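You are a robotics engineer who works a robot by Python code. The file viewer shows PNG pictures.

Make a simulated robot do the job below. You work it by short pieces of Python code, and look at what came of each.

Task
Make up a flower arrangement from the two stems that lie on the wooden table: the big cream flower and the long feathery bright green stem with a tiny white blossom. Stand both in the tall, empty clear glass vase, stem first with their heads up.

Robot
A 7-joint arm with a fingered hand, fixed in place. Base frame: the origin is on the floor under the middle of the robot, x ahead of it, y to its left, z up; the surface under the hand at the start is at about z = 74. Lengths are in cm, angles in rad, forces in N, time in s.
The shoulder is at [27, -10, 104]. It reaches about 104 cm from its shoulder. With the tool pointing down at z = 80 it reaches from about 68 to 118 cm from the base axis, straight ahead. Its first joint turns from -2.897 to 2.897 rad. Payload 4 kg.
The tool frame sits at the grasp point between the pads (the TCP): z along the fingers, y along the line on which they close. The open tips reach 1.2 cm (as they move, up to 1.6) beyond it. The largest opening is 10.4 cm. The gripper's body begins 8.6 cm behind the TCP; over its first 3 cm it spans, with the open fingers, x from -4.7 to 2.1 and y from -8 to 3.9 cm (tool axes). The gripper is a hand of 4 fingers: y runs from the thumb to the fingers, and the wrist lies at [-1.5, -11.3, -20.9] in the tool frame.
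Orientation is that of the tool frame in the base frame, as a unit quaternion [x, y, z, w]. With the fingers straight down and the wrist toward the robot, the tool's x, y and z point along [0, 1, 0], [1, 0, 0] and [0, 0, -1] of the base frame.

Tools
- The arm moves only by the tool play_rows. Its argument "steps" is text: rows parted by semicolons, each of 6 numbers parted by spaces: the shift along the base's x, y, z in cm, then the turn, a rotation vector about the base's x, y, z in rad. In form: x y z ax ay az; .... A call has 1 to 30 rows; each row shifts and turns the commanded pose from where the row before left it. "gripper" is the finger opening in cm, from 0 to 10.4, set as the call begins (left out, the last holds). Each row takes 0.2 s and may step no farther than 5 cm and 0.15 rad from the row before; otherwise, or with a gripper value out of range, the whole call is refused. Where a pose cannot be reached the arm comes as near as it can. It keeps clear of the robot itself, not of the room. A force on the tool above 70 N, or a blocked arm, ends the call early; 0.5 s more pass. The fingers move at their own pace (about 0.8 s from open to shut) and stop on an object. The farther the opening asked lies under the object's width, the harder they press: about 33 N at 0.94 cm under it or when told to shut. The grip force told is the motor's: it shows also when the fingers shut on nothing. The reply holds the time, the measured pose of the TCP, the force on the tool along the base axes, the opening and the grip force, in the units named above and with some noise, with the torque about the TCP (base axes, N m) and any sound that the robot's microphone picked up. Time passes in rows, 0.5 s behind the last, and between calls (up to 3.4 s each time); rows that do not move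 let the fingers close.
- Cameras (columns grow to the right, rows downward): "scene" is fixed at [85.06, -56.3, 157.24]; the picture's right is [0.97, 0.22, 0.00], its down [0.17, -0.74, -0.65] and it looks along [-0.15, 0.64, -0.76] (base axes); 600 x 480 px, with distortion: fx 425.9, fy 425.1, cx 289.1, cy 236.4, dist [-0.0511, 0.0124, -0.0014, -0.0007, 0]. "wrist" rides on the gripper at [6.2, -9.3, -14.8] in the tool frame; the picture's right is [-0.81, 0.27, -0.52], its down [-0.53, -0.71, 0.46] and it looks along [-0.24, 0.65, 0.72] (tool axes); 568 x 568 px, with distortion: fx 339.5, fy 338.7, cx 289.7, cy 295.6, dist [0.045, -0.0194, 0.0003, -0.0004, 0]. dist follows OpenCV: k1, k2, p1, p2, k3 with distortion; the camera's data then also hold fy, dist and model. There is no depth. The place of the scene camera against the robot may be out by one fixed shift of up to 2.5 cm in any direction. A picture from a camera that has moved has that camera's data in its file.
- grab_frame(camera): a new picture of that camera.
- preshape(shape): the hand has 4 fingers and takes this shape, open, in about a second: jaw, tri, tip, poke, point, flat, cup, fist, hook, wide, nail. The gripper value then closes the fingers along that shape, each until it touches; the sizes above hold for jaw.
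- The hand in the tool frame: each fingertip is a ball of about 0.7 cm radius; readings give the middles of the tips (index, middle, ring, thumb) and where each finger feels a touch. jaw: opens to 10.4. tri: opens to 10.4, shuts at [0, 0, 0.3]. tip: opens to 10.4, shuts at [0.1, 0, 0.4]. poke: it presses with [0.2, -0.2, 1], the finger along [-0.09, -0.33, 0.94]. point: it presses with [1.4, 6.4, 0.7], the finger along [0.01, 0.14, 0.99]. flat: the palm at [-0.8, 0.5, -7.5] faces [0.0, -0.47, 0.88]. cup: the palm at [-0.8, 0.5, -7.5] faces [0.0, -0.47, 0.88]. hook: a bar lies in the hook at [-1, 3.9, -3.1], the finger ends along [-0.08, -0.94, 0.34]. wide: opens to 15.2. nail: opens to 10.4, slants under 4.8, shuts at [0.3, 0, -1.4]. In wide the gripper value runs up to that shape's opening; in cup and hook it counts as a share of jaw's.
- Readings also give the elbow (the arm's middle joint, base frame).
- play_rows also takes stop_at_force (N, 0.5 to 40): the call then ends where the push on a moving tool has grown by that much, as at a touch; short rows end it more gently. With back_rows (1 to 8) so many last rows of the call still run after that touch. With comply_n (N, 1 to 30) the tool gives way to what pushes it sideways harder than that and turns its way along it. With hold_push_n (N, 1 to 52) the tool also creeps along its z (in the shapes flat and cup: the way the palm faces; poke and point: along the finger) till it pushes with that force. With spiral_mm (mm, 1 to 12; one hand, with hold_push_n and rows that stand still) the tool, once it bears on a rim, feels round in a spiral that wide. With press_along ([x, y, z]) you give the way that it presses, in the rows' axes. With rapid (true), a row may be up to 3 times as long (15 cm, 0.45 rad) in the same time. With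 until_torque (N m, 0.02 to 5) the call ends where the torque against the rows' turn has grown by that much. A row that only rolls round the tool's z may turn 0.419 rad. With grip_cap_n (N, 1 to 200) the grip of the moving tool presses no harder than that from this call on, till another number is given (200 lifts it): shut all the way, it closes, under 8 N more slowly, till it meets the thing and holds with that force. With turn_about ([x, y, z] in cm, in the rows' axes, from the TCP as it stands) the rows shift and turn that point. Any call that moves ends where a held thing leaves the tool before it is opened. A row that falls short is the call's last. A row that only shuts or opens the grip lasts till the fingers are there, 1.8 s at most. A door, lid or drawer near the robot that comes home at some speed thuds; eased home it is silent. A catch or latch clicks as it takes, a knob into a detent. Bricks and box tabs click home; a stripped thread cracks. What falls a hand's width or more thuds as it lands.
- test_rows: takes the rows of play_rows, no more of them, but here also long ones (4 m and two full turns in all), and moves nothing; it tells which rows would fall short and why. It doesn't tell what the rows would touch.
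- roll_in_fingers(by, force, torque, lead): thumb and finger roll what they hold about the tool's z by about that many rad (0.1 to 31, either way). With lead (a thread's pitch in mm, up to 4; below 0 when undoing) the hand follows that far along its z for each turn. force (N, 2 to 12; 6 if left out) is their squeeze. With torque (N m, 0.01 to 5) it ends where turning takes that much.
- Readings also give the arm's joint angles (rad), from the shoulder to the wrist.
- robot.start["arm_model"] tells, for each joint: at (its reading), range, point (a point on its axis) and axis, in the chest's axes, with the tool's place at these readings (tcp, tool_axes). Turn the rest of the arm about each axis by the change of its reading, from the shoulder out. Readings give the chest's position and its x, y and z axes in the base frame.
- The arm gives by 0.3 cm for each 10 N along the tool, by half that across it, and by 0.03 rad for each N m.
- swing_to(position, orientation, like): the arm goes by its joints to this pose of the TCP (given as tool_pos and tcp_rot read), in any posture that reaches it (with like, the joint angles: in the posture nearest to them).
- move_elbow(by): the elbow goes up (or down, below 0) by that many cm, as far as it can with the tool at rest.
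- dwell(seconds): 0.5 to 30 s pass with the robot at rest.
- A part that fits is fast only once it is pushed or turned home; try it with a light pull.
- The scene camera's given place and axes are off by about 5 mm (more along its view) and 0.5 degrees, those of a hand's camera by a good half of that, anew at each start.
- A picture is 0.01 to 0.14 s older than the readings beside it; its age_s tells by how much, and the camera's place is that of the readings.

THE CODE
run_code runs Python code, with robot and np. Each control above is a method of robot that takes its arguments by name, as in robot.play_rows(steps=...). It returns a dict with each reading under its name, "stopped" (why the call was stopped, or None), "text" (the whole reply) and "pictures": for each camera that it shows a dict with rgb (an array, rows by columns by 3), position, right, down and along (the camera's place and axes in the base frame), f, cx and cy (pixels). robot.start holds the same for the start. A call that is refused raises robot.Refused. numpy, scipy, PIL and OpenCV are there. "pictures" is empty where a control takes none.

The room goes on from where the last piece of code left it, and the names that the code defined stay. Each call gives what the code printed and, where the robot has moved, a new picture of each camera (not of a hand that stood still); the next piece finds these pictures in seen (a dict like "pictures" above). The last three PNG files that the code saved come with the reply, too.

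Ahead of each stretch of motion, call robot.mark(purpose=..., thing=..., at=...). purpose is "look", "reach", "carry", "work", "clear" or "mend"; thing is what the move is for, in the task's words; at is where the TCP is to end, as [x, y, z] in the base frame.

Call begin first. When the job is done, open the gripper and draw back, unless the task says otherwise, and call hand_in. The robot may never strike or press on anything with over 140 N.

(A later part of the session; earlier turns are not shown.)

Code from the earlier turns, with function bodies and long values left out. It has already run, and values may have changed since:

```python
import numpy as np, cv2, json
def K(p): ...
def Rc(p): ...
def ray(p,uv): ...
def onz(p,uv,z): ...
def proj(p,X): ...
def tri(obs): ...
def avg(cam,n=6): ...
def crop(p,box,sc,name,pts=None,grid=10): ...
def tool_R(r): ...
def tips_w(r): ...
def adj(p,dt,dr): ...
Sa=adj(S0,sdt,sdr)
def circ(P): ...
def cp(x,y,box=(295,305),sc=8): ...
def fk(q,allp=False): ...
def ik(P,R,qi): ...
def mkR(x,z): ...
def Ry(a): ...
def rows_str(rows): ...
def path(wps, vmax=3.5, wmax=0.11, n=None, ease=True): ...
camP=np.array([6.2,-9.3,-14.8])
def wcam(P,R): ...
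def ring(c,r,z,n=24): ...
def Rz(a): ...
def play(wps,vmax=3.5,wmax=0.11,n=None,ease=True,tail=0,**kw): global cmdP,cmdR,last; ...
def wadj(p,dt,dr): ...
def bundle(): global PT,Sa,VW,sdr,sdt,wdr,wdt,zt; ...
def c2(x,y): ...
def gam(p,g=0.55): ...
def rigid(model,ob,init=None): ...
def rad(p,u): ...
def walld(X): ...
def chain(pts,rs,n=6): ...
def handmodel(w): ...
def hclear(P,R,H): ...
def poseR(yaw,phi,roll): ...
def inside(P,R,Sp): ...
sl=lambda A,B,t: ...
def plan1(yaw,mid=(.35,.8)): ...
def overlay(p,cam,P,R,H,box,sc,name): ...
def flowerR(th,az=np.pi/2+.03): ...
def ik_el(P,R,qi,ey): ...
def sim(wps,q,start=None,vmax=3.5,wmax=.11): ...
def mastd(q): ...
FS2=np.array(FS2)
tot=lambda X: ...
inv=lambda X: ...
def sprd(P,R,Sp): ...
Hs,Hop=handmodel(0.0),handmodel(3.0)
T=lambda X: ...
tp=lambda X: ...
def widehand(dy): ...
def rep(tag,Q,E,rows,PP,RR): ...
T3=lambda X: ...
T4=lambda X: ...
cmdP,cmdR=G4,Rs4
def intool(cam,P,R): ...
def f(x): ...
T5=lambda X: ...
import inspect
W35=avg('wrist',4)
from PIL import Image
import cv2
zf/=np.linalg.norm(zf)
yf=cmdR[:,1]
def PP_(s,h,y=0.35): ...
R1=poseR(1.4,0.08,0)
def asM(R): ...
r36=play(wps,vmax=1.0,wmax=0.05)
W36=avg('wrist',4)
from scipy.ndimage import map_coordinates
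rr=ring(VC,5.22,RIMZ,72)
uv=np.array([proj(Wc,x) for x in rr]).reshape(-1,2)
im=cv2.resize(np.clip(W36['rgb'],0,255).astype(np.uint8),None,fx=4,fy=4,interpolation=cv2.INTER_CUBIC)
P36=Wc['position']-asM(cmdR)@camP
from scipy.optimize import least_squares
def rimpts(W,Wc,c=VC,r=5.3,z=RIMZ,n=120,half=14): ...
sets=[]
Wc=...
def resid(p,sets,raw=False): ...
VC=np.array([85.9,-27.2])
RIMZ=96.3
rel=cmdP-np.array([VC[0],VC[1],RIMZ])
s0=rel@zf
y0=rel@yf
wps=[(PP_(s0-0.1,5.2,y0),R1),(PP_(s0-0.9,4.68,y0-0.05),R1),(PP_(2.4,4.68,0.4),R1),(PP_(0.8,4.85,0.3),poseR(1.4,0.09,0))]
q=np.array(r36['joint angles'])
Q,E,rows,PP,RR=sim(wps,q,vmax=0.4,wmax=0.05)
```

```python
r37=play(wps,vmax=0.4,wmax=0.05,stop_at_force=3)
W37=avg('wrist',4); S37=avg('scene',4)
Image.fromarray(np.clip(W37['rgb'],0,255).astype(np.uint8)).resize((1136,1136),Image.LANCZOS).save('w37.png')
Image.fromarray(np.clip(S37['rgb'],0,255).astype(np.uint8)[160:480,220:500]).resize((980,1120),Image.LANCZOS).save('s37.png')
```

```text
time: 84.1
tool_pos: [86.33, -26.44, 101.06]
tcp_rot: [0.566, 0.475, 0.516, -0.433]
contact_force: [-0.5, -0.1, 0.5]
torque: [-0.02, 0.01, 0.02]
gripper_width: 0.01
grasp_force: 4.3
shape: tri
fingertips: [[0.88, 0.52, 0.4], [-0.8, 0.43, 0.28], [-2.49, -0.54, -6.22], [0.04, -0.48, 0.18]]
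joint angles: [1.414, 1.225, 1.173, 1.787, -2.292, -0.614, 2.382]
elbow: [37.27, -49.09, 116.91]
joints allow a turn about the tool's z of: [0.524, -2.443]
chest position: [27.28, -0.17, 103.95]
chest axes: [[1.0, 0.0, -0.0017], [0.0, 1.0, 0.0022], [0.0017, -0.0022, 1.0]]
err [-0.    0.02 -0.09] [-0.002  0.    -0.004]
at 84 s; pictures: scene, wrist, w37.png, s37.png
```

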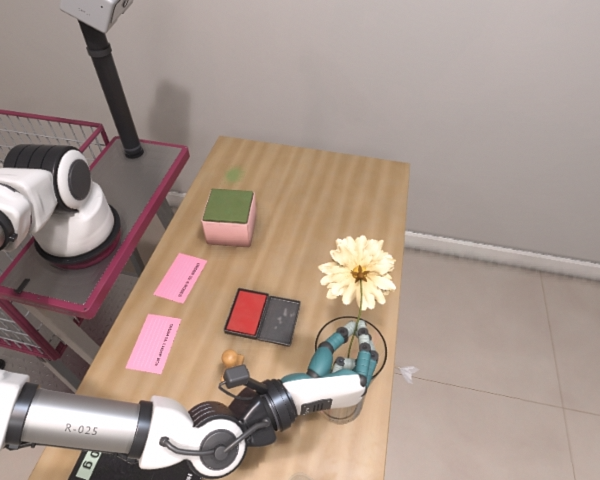

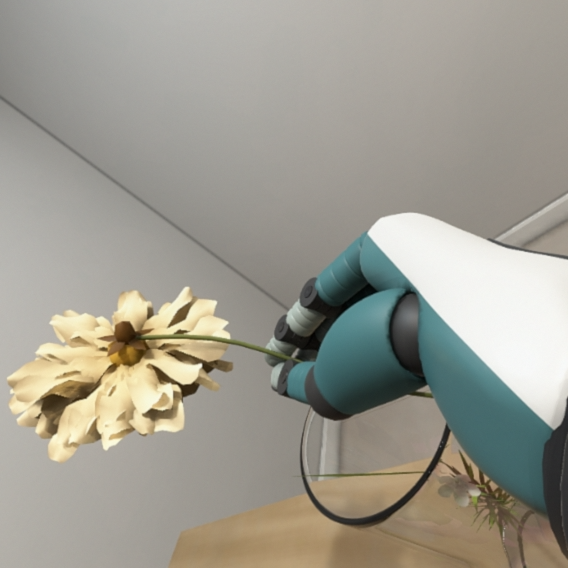

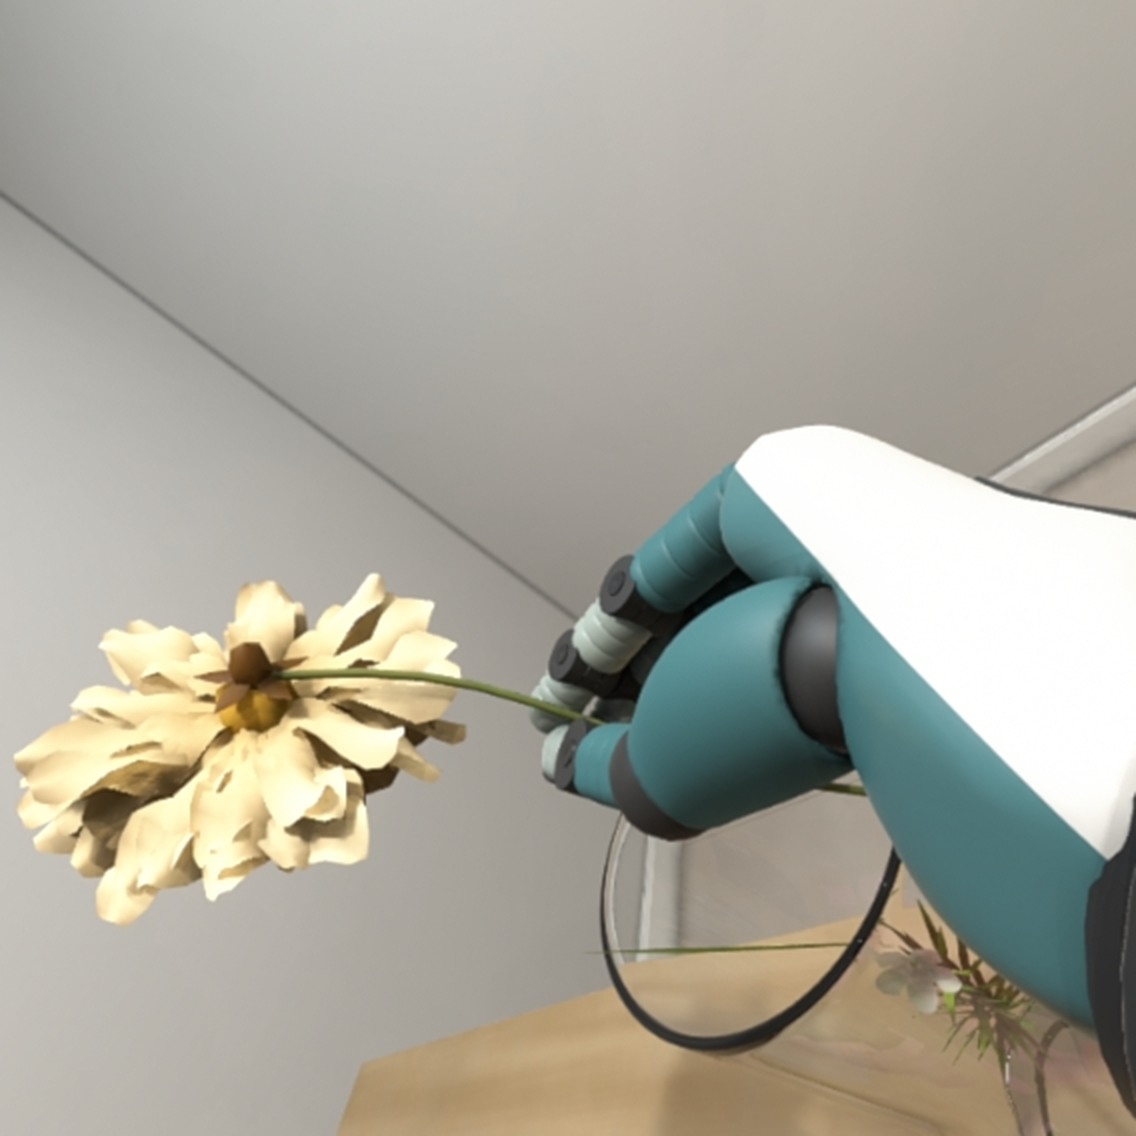

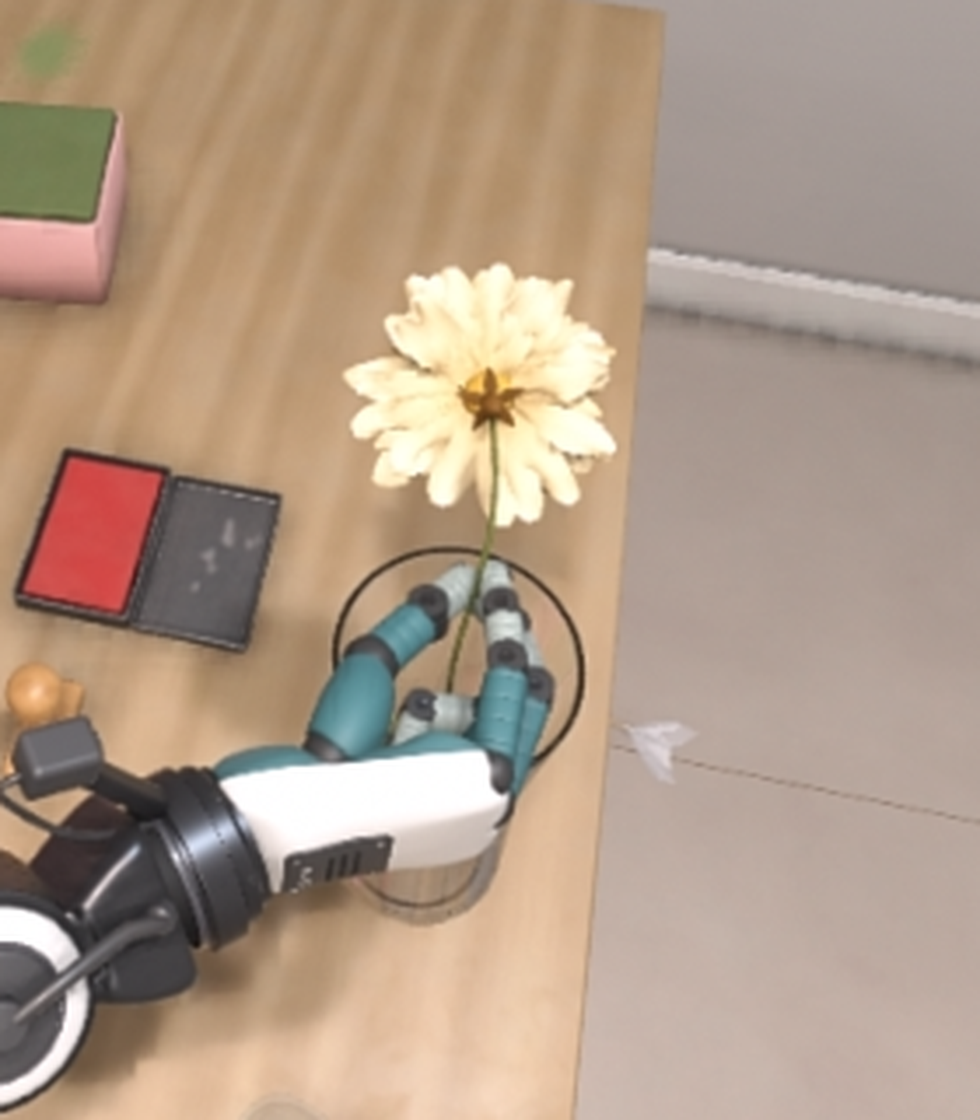

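```python
Wc=wadj(W37,wdt,wdr)
Sc=dict(Sa); Sc['rgb']=S37['rgb']
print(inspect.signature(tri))
def sp(u,v): return (u/3.5+220-0.5+0.5/3.5*0, v/3.5+160-0.5)
def wp_(u,v): return (u/2-0.5,v/2-0.5)
def raydir(C,uv):
    d=ray(C,uv)
    return np.ravel(d[1]) if isinstance(d,tuple) else np.ravel(d)
def tri2(C1,uv1,C2,uv2):
    d1=raydir(C1,uv1);d2=raydir(C2,uv2)
    A=np.array([d1,-d2]).T; t=np.linalg.lstsq(A,C2['position']-C1['position'],rcond=None)[0]
    X1=C1['position']+t[0]*d1;X2=C2['position']+t[1]*d2
    return X1,np.linalg.norm(X1-X2)
O=np.array([VC[0],VC[1],RIMZ])
R37=asM(cmdR); P37=Wc['position']-R37@camP
for nm,a,b in [('knob',(250,660),(490,405)),('yellow',(252,708),(490,385))]:
    X,e=tri2(Wc,wp_(*a),Sc,sp(*b)); print(nm,X.round(2),round(e,2),'rel',(X-O).round(2),'tool',(R37.T@(X-P37)).round(2))
wst=[(280,675),(330,673),(380,673),(430,678),(480,688),(530,702),(570,714),(600,722),(825,787),(862,793)]
sst=np.array([sp(*p) for p in [(493,425),(495,460),(493,500),(488,540),(479,580),(468,620),(458,655),(449,692)]])
# dense scene curve
tt=np.linspace(0,len(sst)-1,200); sd=np.c_[np.interp(tt,range(len(sst)),sst[:,0]),np.interp(tt,range(len(sst)),sst[:,1])]
for a in wst:
    best=min(((tri2(Wc,wp_(*a),Sc,b),i) for i,b in enumerate(sd)),key=lambda z:z[0][1])
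    X=best[0][0]; print(a,best[1],round(best[0][1],2),'rel',(X-O).round(2),'tool',(R37.T@(X-P37)).round(2))
print(np.round(FS2,2))
```

```text
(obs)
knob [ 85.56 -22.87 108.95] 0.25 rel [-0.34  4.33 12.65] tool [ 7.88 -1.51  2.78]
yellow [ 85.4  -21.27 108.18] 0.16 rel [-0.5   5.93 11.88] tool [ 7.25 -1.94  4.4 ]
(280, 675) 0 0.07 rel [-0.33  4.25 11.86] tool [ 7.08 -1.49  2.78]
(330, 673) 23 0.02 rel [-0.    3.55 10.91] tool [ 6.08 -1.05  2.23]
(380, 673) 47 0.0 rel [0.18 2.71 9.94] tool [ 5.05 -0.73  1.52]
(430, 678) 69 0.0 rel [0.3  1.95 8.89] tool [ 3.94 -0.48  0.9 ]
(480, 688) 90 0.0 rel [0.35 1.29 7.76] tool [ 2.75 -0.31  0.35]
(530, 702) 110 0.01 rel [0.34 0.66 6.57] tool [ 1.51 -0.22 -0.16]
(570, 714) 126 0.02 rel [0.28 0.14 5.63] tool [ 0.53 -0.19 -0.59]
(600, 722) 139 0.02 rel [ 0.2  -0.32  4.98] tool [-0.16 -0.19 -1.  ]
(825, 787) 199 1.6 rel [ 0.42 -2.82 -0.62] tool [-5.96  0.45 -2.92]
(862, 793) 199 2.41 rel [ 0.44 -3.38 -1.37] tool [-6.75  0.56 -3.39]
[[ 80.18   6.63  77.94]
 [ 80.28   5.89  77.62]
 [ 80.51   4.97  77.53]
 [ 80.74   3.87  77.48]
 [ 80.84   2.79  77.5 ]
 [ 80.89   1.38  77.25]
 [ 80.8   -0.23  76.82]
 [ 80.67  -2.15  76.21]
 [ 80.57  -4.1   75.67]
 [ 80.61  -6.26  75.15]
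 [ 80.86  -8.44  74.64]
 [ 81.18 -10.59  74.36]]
at 84 s; pictures: none, as the robot has not moved
```

```python
from scipy.spatial.transform import Rotation as Rot
def dens(F,n=150):
    s=np.r_[0,np.cumsum(np.linalg.norm(np.diff(F,axis=0),axis=1))]; t=np.linspace(0,s[-1],n)
    return np.c_[[np.interp(t,s,F[:,k]) for k in range(3)]].T
FM=dens(FS2-FS2[0])
def PJ(C,X): return np.array([np.ravel(proj(C,x)) for x in X]) if False else np.array(proj(C,X)).reshape(-1,2)
def polyd(uv,pts):
    out=[]
    a=uv[:-1];b=uv[1:];ab=b-a
    for p in pts:
        t=np.clip(((p-a)*ab).sum(1)/(ab*ab).sum(1),0,1); out.append(np.linalg.norm(a+t[:,None]*ab-p,axis=1).min())
    return np.array(out)
def fitflower(Wc,Sc,kw,ks,wpts,spts,x0s):
    def f(p):
        X=p[:3]+Rot.from_rotvec(p[3:]).apply(FM)
        uw=PJ(Wc,X);us=PJ(Sc,X)
        return np.r_[(uw[0]-kw)*0.4,(us[0]-ks)*0.4,polyd(uw,wpts),polyd(us,spts)*0.7]
    return sorted([least_squares(f,x0) for x0 in x0s],key=lambda s:s.cost)
x0s=[np.r_[85.56,-22.87,108.95,(Rot.from_rotvec([0,0,a])*Rot.from_rotvec([0.8,0,0])).as_rotvec()] for a in (-0.5,-0.2,0,0.2,0.5)]
fs=fitflower(Wc,Sc,np.array(wp_(250,660)),np.array(sp(490,405)),np.array([wp_(*a) for a in wst]),sst,x0s)
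for s_ in fs[:3]:
    X=s_.x[:3]+Rot.from_rotvec(s_.x[3:]).apply(FM)
    print(round(s_.cost,2),s_.x.round(2),'foot rel',(X[-1]-O).round(2),np.hypot(*(X[-1]-O)[:2]).round(2),'tool',(R37.T@(X[-1]-P37)).round(2))
X37=fs[0].x[:3]+Rot.from_rotvec(fs[0].x[3:]).apply(FM)
print((X37[::15]-O).round(2))
print(PJ(Wc,X37[[-1,-10,-20]])*2)
```

```text
6.61 [ 85.48 -22.97 108.93   0.79   0.47   0.34] foot rel [ 0.58 -4.46 -2.66] 4.49 tool [-8.13  0.88 -4.31]
6.61 [ 85.48 -22.97 108.93   0.79   0.47   0.34] foot rel [ 0.58 -4.46 -2.66] 4.49 tool [-8.13  0.88 -4.31]
6.61 [ 85.48 -22.97 108.93   0.79   0.47   0.34] foot rel [ 0.58 -4.46 -2.66] 4.49 tool [-8.13  0.88 -4.31]
[[-4.200e-01  4.230e+00  1.263e+01]
 [-1.400e-01  3.530e+00  1.103e+01]
 [ 2.800e-01  2.530e+00  9.620e+00]
 [ 4.300e-01  1.550e+00  8.140e+00]
 [ 3.200e-01  6.500e-01  6.590e+00]
 [ 1.400e-01 -1.900e-01  5.020e+00]
 [ 1.000e-02 -1.080e+00  3.470e+00]
 [-1.000e-02 -1.950e+00  1.910e+00]
 [ 9.000e-02 -2.790e+00  3.300e-01]
 [ 2.900e-01 -3.620e+00 -1.240e+00]]
[[929.32507899 797.34034597]
 [889.20924541 793.31562479]
 [844.29139629 788.49192302]]
at 84 s; pictures: none, as the robot has not moved
```

```python
H0=handmodel(0);H3=handmodel(3.0);H5=handmodel(5.0)
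q=np.array(r37['joint angles'])
for phi in (0.5,0.7,0.9,1.1):
  for s in (-1.0,-1.8,-2.4):
    best=None
    for y in (-0.8,-0.4,0,0.4):
      for h in np.arange(5,-3,-0.1):
        P=PP_(s,h,y);R=poseR(1.4,phi,0)
        c=min(hclear(P,R,H0).min(),hclear(P,R,H3).min())
        if c<0.7: break
      if best is None or h+0.1<best[0]: best=(h+0.1,y)
    P=PP_(s,best[0],best[1])
    print(phi,s,np.round(best,2),'sprig',np.round(np.min(sprd(P,R,H3)),2))
for phi,h in ((0.7,1.6),(0.9,0.8),(1.1,0)):
    wps=[(PP_(-1.5,4.4,0.1),poseR(1.4,0.25,0)),(PP_(-1.8,h,0),poseR(1.4,phi,0))]
    Q,E,rows,PP,RR=sim(wps,q,vmax=0.6,wmax=0.05)
    print(phi,len(rows),E,np.round(Q[-1],2),np.abs(np.diff(Q,axis=0)).max().round(3))
    print(robot.test_rows(steps=rows_str(rows))['text'])
print(robot.start['arm_model'])
```

```text
0.5 -1.0 [3.1 0.4] sprig 4.09
0.5 -1.8 [2.6 0.4] sprig 4.22
0.5 -2.4 [1.9 0. ] sprig 3.61
0.7 -1.0 [2.  0.4] sprig 3.23
0.7 -1.8 [1.6 0. ] sprig 3.36
0.7 -2.4 [ 1.4 -0.8] sprig 3.18
0.9 -1.0 [1.1 0.4] sprig 2.54
0.9 -1.8 [ 0.8 -0.8] sprig 2.67
0.9 -2.4 [ 1.1 -0.8] sprig 2.86
1.1 -1.0 [ 0.4 -0.8] sprig 2.14
1.1 -1.8 [ 0.7 -0.8] sprig 2.54
1.1 -2.4 [ 1.1 -0.8] sprig 2.84
0.7 15 6.437419885989353e-06 [ 1.31  0.89  0.98  1.8  -2.52 -0.48  2.41] 0.027
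every row is in reach
fingertips at the last pose, as now bent (base frame): [[86.2, -28.2, 98.3], [85.9, -29.3, 97.1], [83.8, -35.2, 100.0], [85.0, -28.7, 97.7]]
0.9 19 6.5250168861066015e-06 [ 1.24  0.78  0.91  1.83 -2.58 -0.4   2.43] 0.027
every row is in reach
fingertips at the last pose, as now bent (base frame): [[86.2, -28.1, 97.3], [85.9, -29.5, 96.3], [84.0, -34.7, 100.4], [85.1, -28.8, 96.9]]
1.1 23 8.851000497693272e-06 [ 1.13  0.67  0.8   1.86 -2.65 -0.31  2.47] 0.029
every row is in reach
fingertips at the last pose, as now bent (base frame): [[86.2, -28.1, 96.3], [85.8, -29.6, 95.6], [84.1, -33.9, 100.7], [85.1, -28.8, 96.1]]
{'at': [-1.42017, 0.10297, 0.00367, 1.98095, -0.74019, 1.08333, 1.79228], 'range': [[-2.86234, 2.86234], [-1.46608, 2.05949], [-2.56563, 2.56563], [0.03491, 2.56563], [-2.86234, 2.86234], [-2.00713, 2.00713], [-3.00197, 3.00197]], 'point': [[-0.12, -10.0, -14.3], [-0.14, -10.01, 0.1], [0.04, -8.71, 12.76], [1.04, -1.76, 41.87], [2.87, 10.55, 39.46], [6.14, 32.59, 26.91], [10.36, 32.59, 21.33]], 'axis': [[0.0013, 0.0, -1.0], [-0.9887, 0.15, -0.0013], [0.0141, 0.1015, 0.9947], [-0.9892, 0.1464, -0.0009], [0.128, 0.8619, -0.4906], [-0.7782, -0.2193, -0.5884], [0.6031, -0.0001, -0.7977]], 'slides': [False, False, False, False, False, False, False], 'tcp': [17.52, 34.09, 6.01], 'tool_axes': [[0.0003, 1.0, 0.0001], [1.0, -0.0003, 0.0016], [0.0016, 0.0001, -1.0]]}
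at 84 s; pictures: scene, wrist
```

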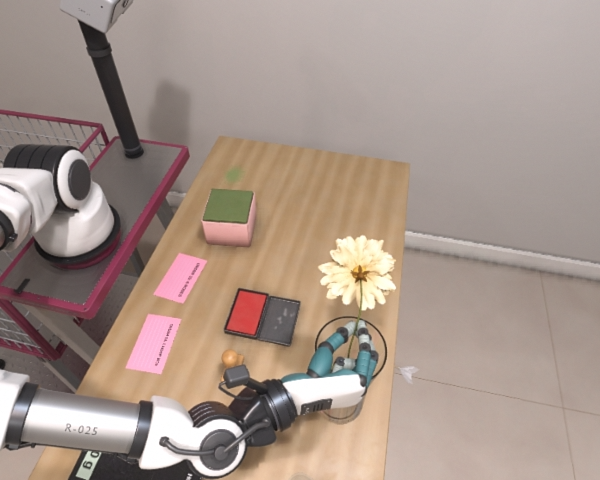

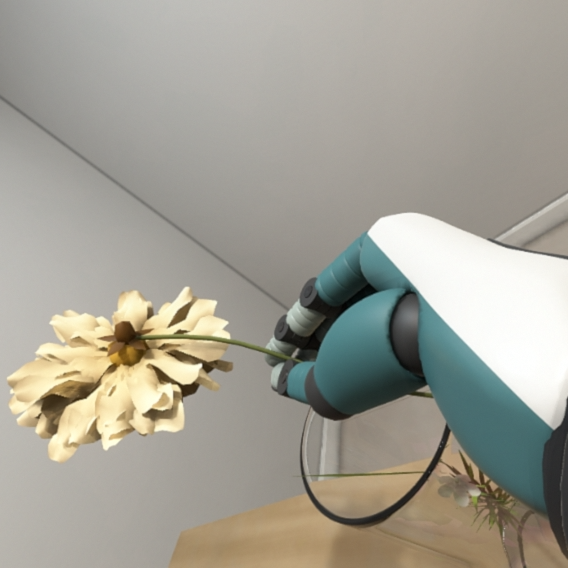

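```python
wps=[(PP_(-0.6,4.6,0.25),poseR(1.4,0.27,0)),(PP_(-1.1,2.8,0.2),poseR(1.4,0.62,0)),(PP_(-1.1,1.25,0.15),poseR(1.4,0.9,0))]
Q,E,rows,PP,RR=sim(wps,q,vmax=0.5,wmax=0.045)
for P,R in zip(PP,RR):
    R=asM(R); rel=P-O
    print(np.round([rel@zf,rel@yf,rel[2]],2),round(np.arcsin(-R[2,2]),2),round(hclear(P,R,H0).min(),2),round(hclear(P,R,H3).min(),2),round(hclear(P,R,H5).min(),2),np.round(np.min(sprd(P,R,H3)),2))
print(len(rows),E,robot.test_rows(steps=rows_str(rows))['text'])
```

```text
[0.8  0.3  4.85] 0.09 0.75 0.75 0.75 4.26
[0.65 0.3  4.85] 0.1 0.77 0.77 0.77 4.32
[0.34 0.29 4.82] 0.14 0.82 0.82 0.82 4.44
[-0.05  0.27  4.77] 0.18 0.81 0.81 0.81 4.61
[-0.37  0.26  4.7 ] 0.22 0.87 0.87 0.87 4.79
[-0.58  0.25  4.61] 0.26 0.96 0.96 0.96 4.94
[-0.69  0.24  4.51] 0.31 1.05 1.05 1.05 4.95
[-0.78  0.24  4.35] 0.35 1.1 1.1 1.1 4.89
[-0.87  0.23  4.15] 0.39 1.13 1.13 1.13 4.79
[-0.94  0.23  3.92] 0.43 1.13 1.13 1.13 4.66
[-1.    0.22  3.67] 0.47 1.12 1.12 1.12 4.49
[-1.05  0.22  3.41] 0.52 1.1 1.1 1.1 4.32
[-1.08  0.21  3.15] 0.56 1.08 1.08 1.08 4.15
[-1.1   0.2   2.91] 0.6 1.07 1.07 1.07 3.97
[-1.1   0.19  2.68] 0.64 1.06 1.06 1.06 3.79
[-1.1   0.19  2.45] 0.68 1.04 1.04 1.04 3.61
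[-1.1   0.18  2.22] 0.73 1.02 1.02 1.02 3.44
[-1.1   0.17  1.99] 0.77 1.0 1.0 1.0 3.27
[-1.1   0.16  1.75] 0.81 0.97 0.97 0.86 3.09
[-1.1   0.16  1.51] 0.85 0.93 0.93 0.69 2.9
[-1.1   0.15  1.33] 0.89 0.9 0.9 0.57 2.76
[-1.1   0.15  1.25] 0.9 0.89 0.89 0.52 2.7
21 5.300500559841503e-06 every row is in reach
fingertips at the last pose, as now bent (base frame): [[86.4, -27.4, 97.8], [86.1, -28.8, 96.8], [84.2, -34.0, 100.9], [85.3, -28.1, 97.4]]
at 84 s; pictures: scene, wrist
```

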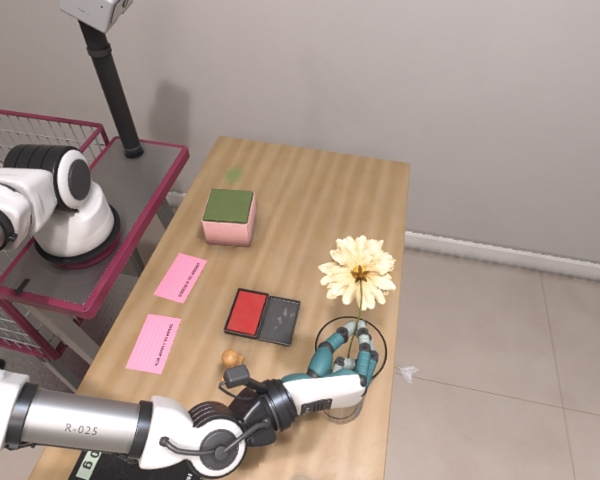

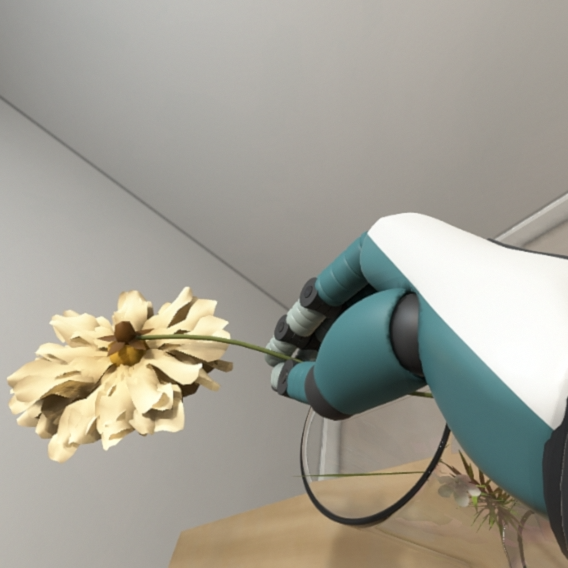

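```python
r38=play(wps[:2],vmax=0.5,wmax=0.045,stop_at_force=3)
W38=avg('wrist',4); S38=avg('scene',4)
Image.fromarray(np.clip(W38['rgb'],0,255).astype(np.uint8)).resize((1136,1136),Image.LANCZOS).save('w38.png')
Image.fromarray(np.clip(S38['rgb'],0,255).astype(np.uint8)[160:480,220:500]).resize((980,1120),Image.LANCZOS).save('s38.png')
```

```text
time: 87.4
tool_pos: [85.84, -28.24, 99.06]
tcp_rot: [0.681, 0.572, 0.35, -0.294]
contact_force: [-0.5, 0.2, 0.0]
torque: [-0.01, 0.0, 0.04]
gripper_width: 0.01
grasp_force: 2.9
shape: tri
fingertips: [[0.72, 0.4, 0.41], [-0.87, 0.28, 0.39], [-2.51, -0.46, -6.28], [0.02, -0.5, 0.36]]
joint angles: [1.326, 0.885, 0.997, 1.803, -2.428, -0.517, 2.382]
elbow: [38.65, -42.04, 129.24]
joints allow a turn about the tool's z of: [0.524, -2.443]
chest position: [27.28, -0.15, 103.95]
chest axes: [[1.0, 0.0, -0.0017], [0.0, 1.0, 0.0019], [0.0017, -0.0019, 1.0]]
err [-0.07  0.08 -0.04] [-0.001  0.    -0.003]
at 87 s; pictures: scene, wrist, w38.png, s38.png
```

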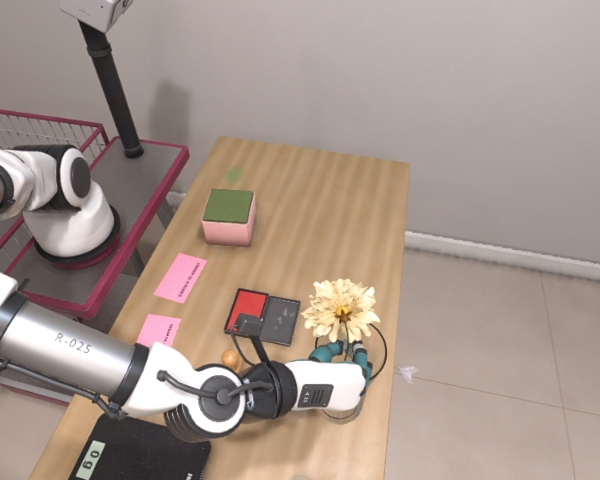

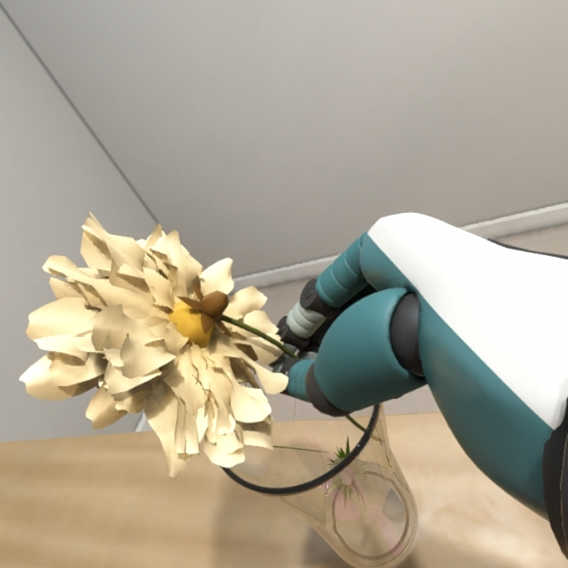

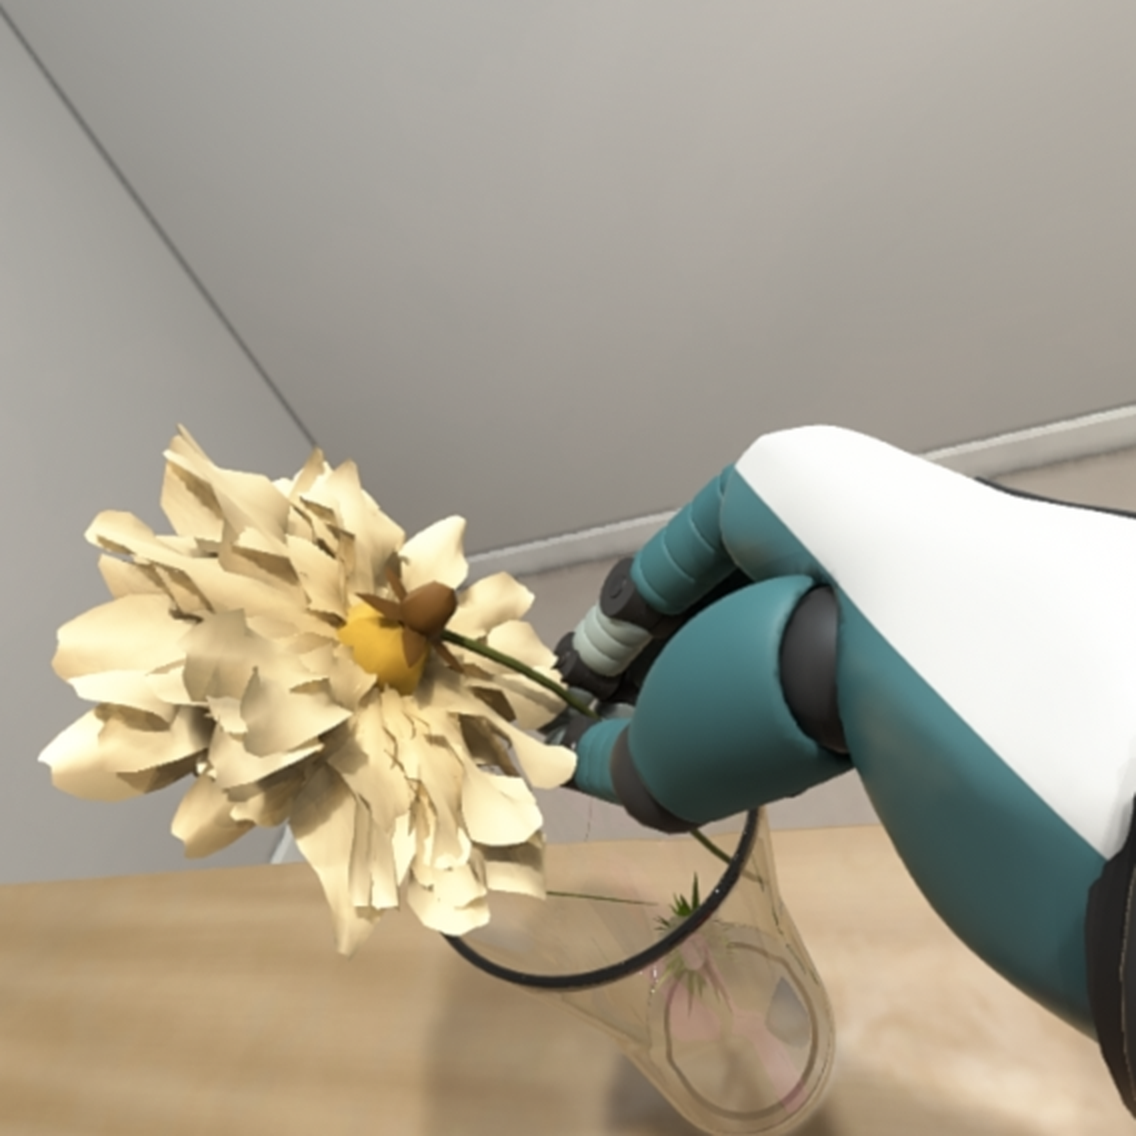

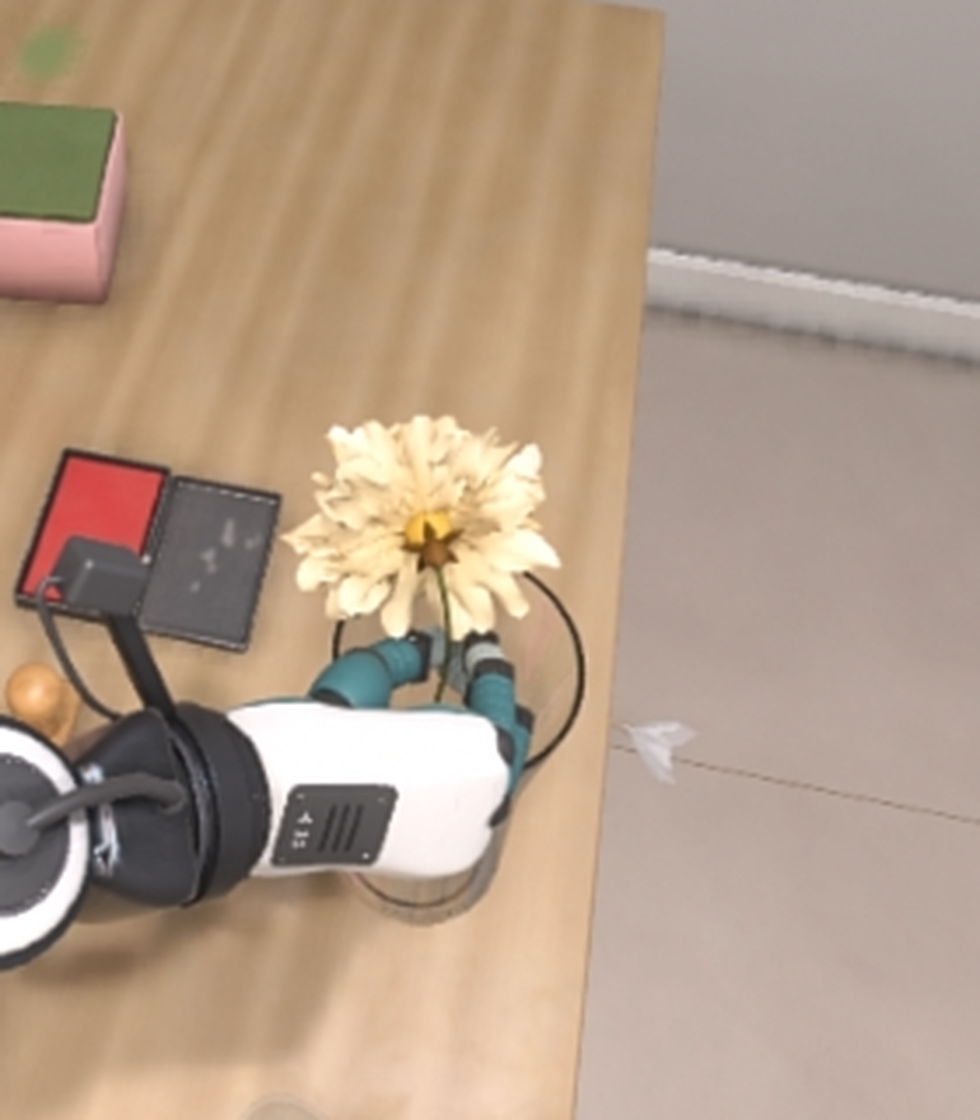

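```python
Wc=wadj(W38,wdt,wdr); Sc=dict(Sa); Sc['rgb']=S38['rgb']
R38=asM(cmdR); P38=Wc['position']-R38@camP
for nm,a,b in [('knob',(432,603),(437,552)),('yellow',(385,645),(430,530))]:
    X,e=tri2(Wc,wp_(*a),Sc,sp(*b)); print(nm,round(e,2),'rel',(X-O).round(2),'tool',(R38.T@(X-P38)).round(2))
wst=[(447,634),(480,648),(520,667),(560,692),(595,716),(697,833),(728,860),(762,884)]
sst=np.array([sp(*p) for p in [(441,575),(446,600),(447,630),(446,660),(441,697)]])
x0s=[np.r_[85,-26,106,(Rot.from_rotvec([0,0,a])*Rot.from_rotvec([1.05,0,0])).as_rotvec()] for a in (-0.5,0,0.5,0.9)]
fs=fitflower(Wc,Sc,np.array(wp_(432,603)),np.array(sp(437,552)),np.array([wp_(*a) for a in wst]),sst,x0s)
for s_ in fs[:2]:
    X=s_.x[:3]+Rot.from_rotvec(s_.x[3:]).apply(FM)
    print(round(s_.cost,2),s_.x.round(2),'foot rel',(X[-1]-O).round(2),np.hypot(*(X[-1]-O)[:2]).round(2))
X38=fs[0].x[:3]+Rot.from_rotvec(fs[0].x[3:]).apply(FM)
print((X38[::15]-O).round(2).tolist()); print(PJ(Wc,X38[[-1]])*2)
Image.fromarray(np.clip(W38['rgb'],0,255).astype(np.uint8)[370:568,250:448]).resize((1188,1188),Image.LANCZOS).save('a.png')
```

```text
knob 0.23 rel [-1.47 -0.61  9.4 ] tool [ 5.19 -1.62 -3.64]
yellow 0.18 rel [-1.87  0.65  8.9 ] tool [ 5.47 -2.23 -2.4 ]
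3.78 [ 84.48 -27.61 105.56   1.09   0.33   0.38] foot rel [ 0.28 -4.17 -7.86] 4.18
3.78 [ 84.48 -27.61 105.56   1.09   0.33   0.38] foot rel [ 0.28 -4.17 -7.86] 4.18
[[-1.42, -0.41, 9.26], [-1.07, -0.62, 7.55], [-0.59, -1.18, 5.92], [-0.38, -1.68, 4.22], [-0.42, -2.06, 2.47], [-0.52, -2.38, 0.71], [-0.58, -2.75, -1.04], [-0.52, -3.11, -2.79], [-0.35, -3.44, -4.54], [-0.07, -3.78, -6.27]]
[[773.41744457 888.70086796]]
at 87 s; pictures: a.png
```

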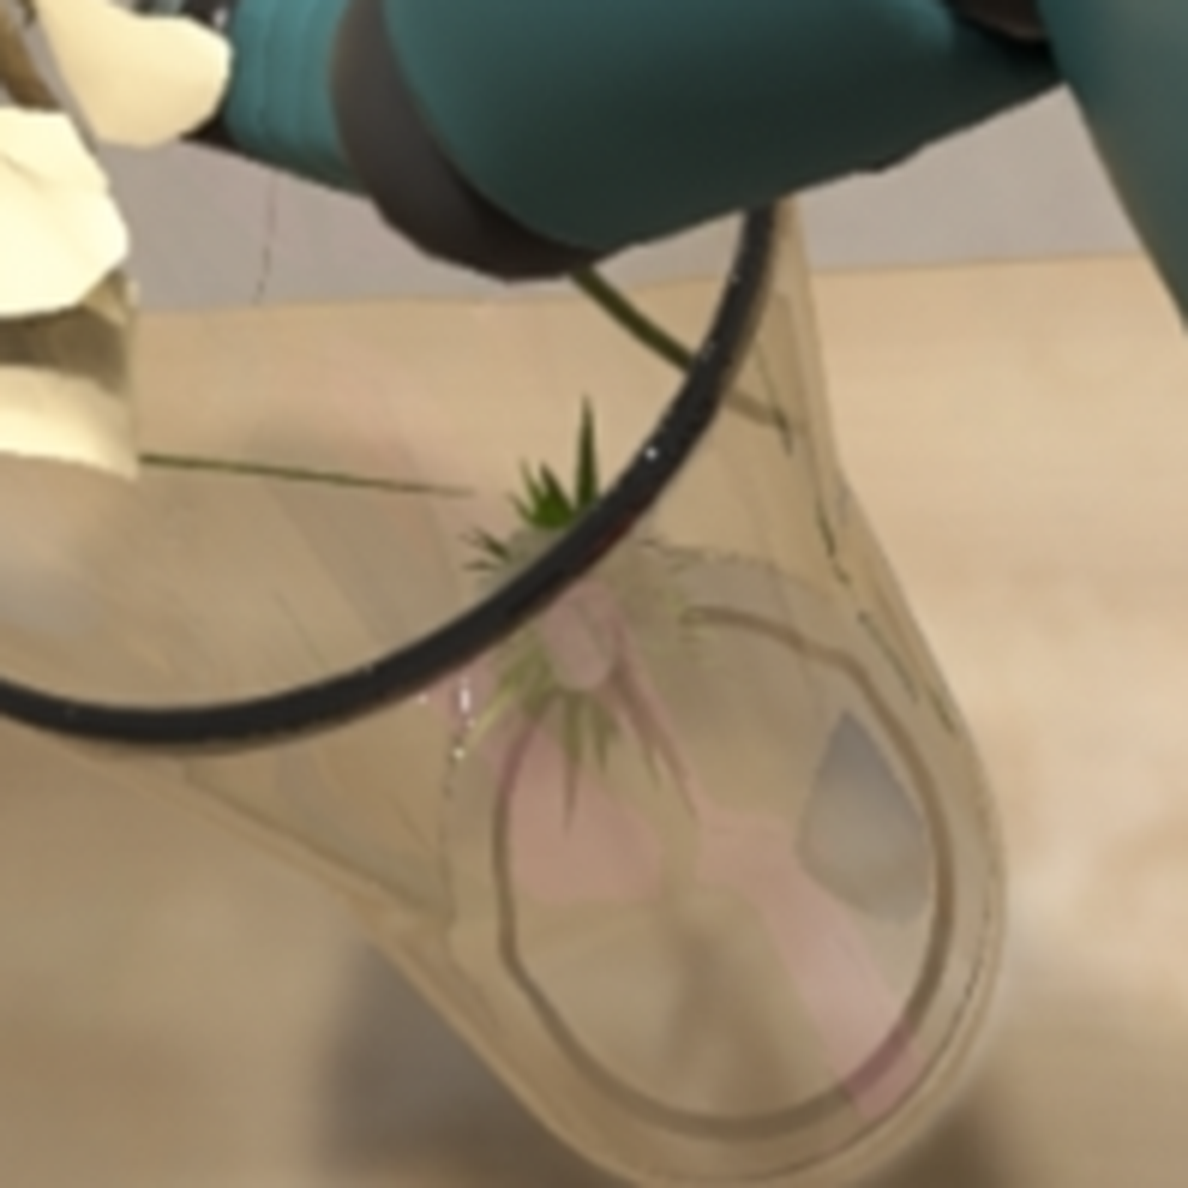

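```python
for phi in (0.75,0.9,1.0):
  for s in (-1.1,-1.6):
    for y in (0.2,0.6,1.0):
      out=[]
      for H in (H0,H3,H5):
        for h in np.arange(5,-3,-0.05):
          P=PP_(s,h,y);R=poseR(1.4,phi,0)
          if hclear(P,R,H).min()<0.7: break
        out.append(round(h+0.05,2))
      print(phi,s,y,out)
```

```text
0.75 -1.1 0.2 [np.float64(1.75), np.float64(1.75), np.float64(1.75)]
0.75 -1.1 0.6 [np.float64(1.7), np.float64(1.7), np.float64(1.85)]
0.75 -1.1 1.0 [np.float64(1.6), np.float64(1.6), np.float64(2.1)]
0.75 -1.6 0.2 [np.float64(1.45), np.float64(1.45), np.float64(1.8)]
0.75 -1.6 0.6 [np.float64(1.35), np.float64(1.5), np.float64(2.0)]
0.75 -1.6 1.0 [np.float64(1.3), np.float64(1.7), np.float64(2.2)]
0.9 -1.1 0.2 [np.float64(1.05), np.float64(1.05), np.float64(1.55)]
0.9 -1.1 0.6 [np.float64(1.0), np.float64(1.15), np.float64(1.8)]
0.9 -1.1 1.0 [np.float64(0.9), np.float64(1.4), np.float64(2.05)]
0.9 -1.6 0.2 [np.float64(0.75), np.float64(1.15), np.float64(1.7)]
0.9 -1.6 0.6 [np.float64(0.7), np.float64(1.35), np.float64(1.95)]
0.9 -1.6 1.0 [np.float64(0.8), np.float64(1.6), np.float64(2.15)]
1.0 -1.1 0.2 [np.float64(0.6), np.float64(0.8), np.float64(1.45)]
1.0 -1.1 0.6 [np.float64(0.55), np.float64(1.05), np.float64(1.75)]
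1.0 -1.1 1.0 [np.float64(0.5), np.float64(1.35), np.float64(2.0)]
1.0 -1.6 0.2 [np.float64(0.35), np.float64(1.05), np.float64(1.65)]
1.0 -1.6 0.6 [np.float64(0.4), np.float64(1.25), np.float64(1.95)]
1.0 -1.6 1.0 [np.float64(0.6), np.float64(1.55), np.float64(2.1)]
at 87 s; pictures: none, as the robot has not moved
```

```python
q=np.array(r38['joint angles'])
wps=[(PP_(-1.3,1.35,0.8),poseR(1.4,0.9,0))]
Q,E,rows,PP,RR=sim(wps,q,vmax=0.5,wmax=0.045)
cl=[hclear(P,asM(R),H0).min() for P,R in zip(PP,RR)]
print(np.round(cl,2),E)
assert min(cl)>0.8
robot.mark(purpose='carry',thing='big cream flower',at=[round(float(v),1) for v in wps[-1][0]])
r39=play(wps,vmax=0.5,wmax=0.045,stop_at_force=3)
W39=avg('wrist',4); S39=avg('scene',4)
Image.fromarray(np.clip(W39['rgb'],0,255).astype(np.uint8)).resize((1136,1136),Image.LANCZOS).save('w39.png')
Image.fromarray(np.clip(S39['rgb'],0,255).astype(np.uint8)[160:480,220:500]).resize((980,1120),Image.LANCZOS).save('s39.png')
```

```text
[1.06 1.07 1.09 1.11 1.13 1.15 1.15 1.16 1.16 1.16] 5.466303037521294e-06
time: 89.6
tool_pos: [86.4, -28.55, 97.72]
tcp_rot: [0.722, 0.608, 0.251, -0.213]
contact_force: [0.3, 0.4, 0.1]
torque: [0.03, -0.03, 0.01]
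gripper_width: 0.01
grasp_force: 5.0
shape: tri
fingertips: [[0.72, 0.4, 0.41], [-0.87, 0.28, 0.39], [-2.58, -0.48, -6.36], [-0.02, -0.47, 0.2]]
touch: [[1.46, 0.95, -1.5], [-0.74, -0.18, 0.25], -, [0.89, -1.42, -1.7]]
joint angles: [1.162, 0.71, 0.803, 1.817, -2.403, -0.45, 2.316]
elbow: [41.58, -36.36, 134.29]
joints allow a turn about the tool's z of: [0.524, -2.443]
chest position: [27.29, -0.13, 103.95]
chest axes: [[1.0, 0.0, -0.0017], [0.0001, 1.0, 0.0017], [0.0017, -0.0017, 1.0]]
err [-0.07  0.07  0.07] [0.001 0.002 0.001]
at 90 s; pictures: scene, wrist, w39.png, s39.png
```

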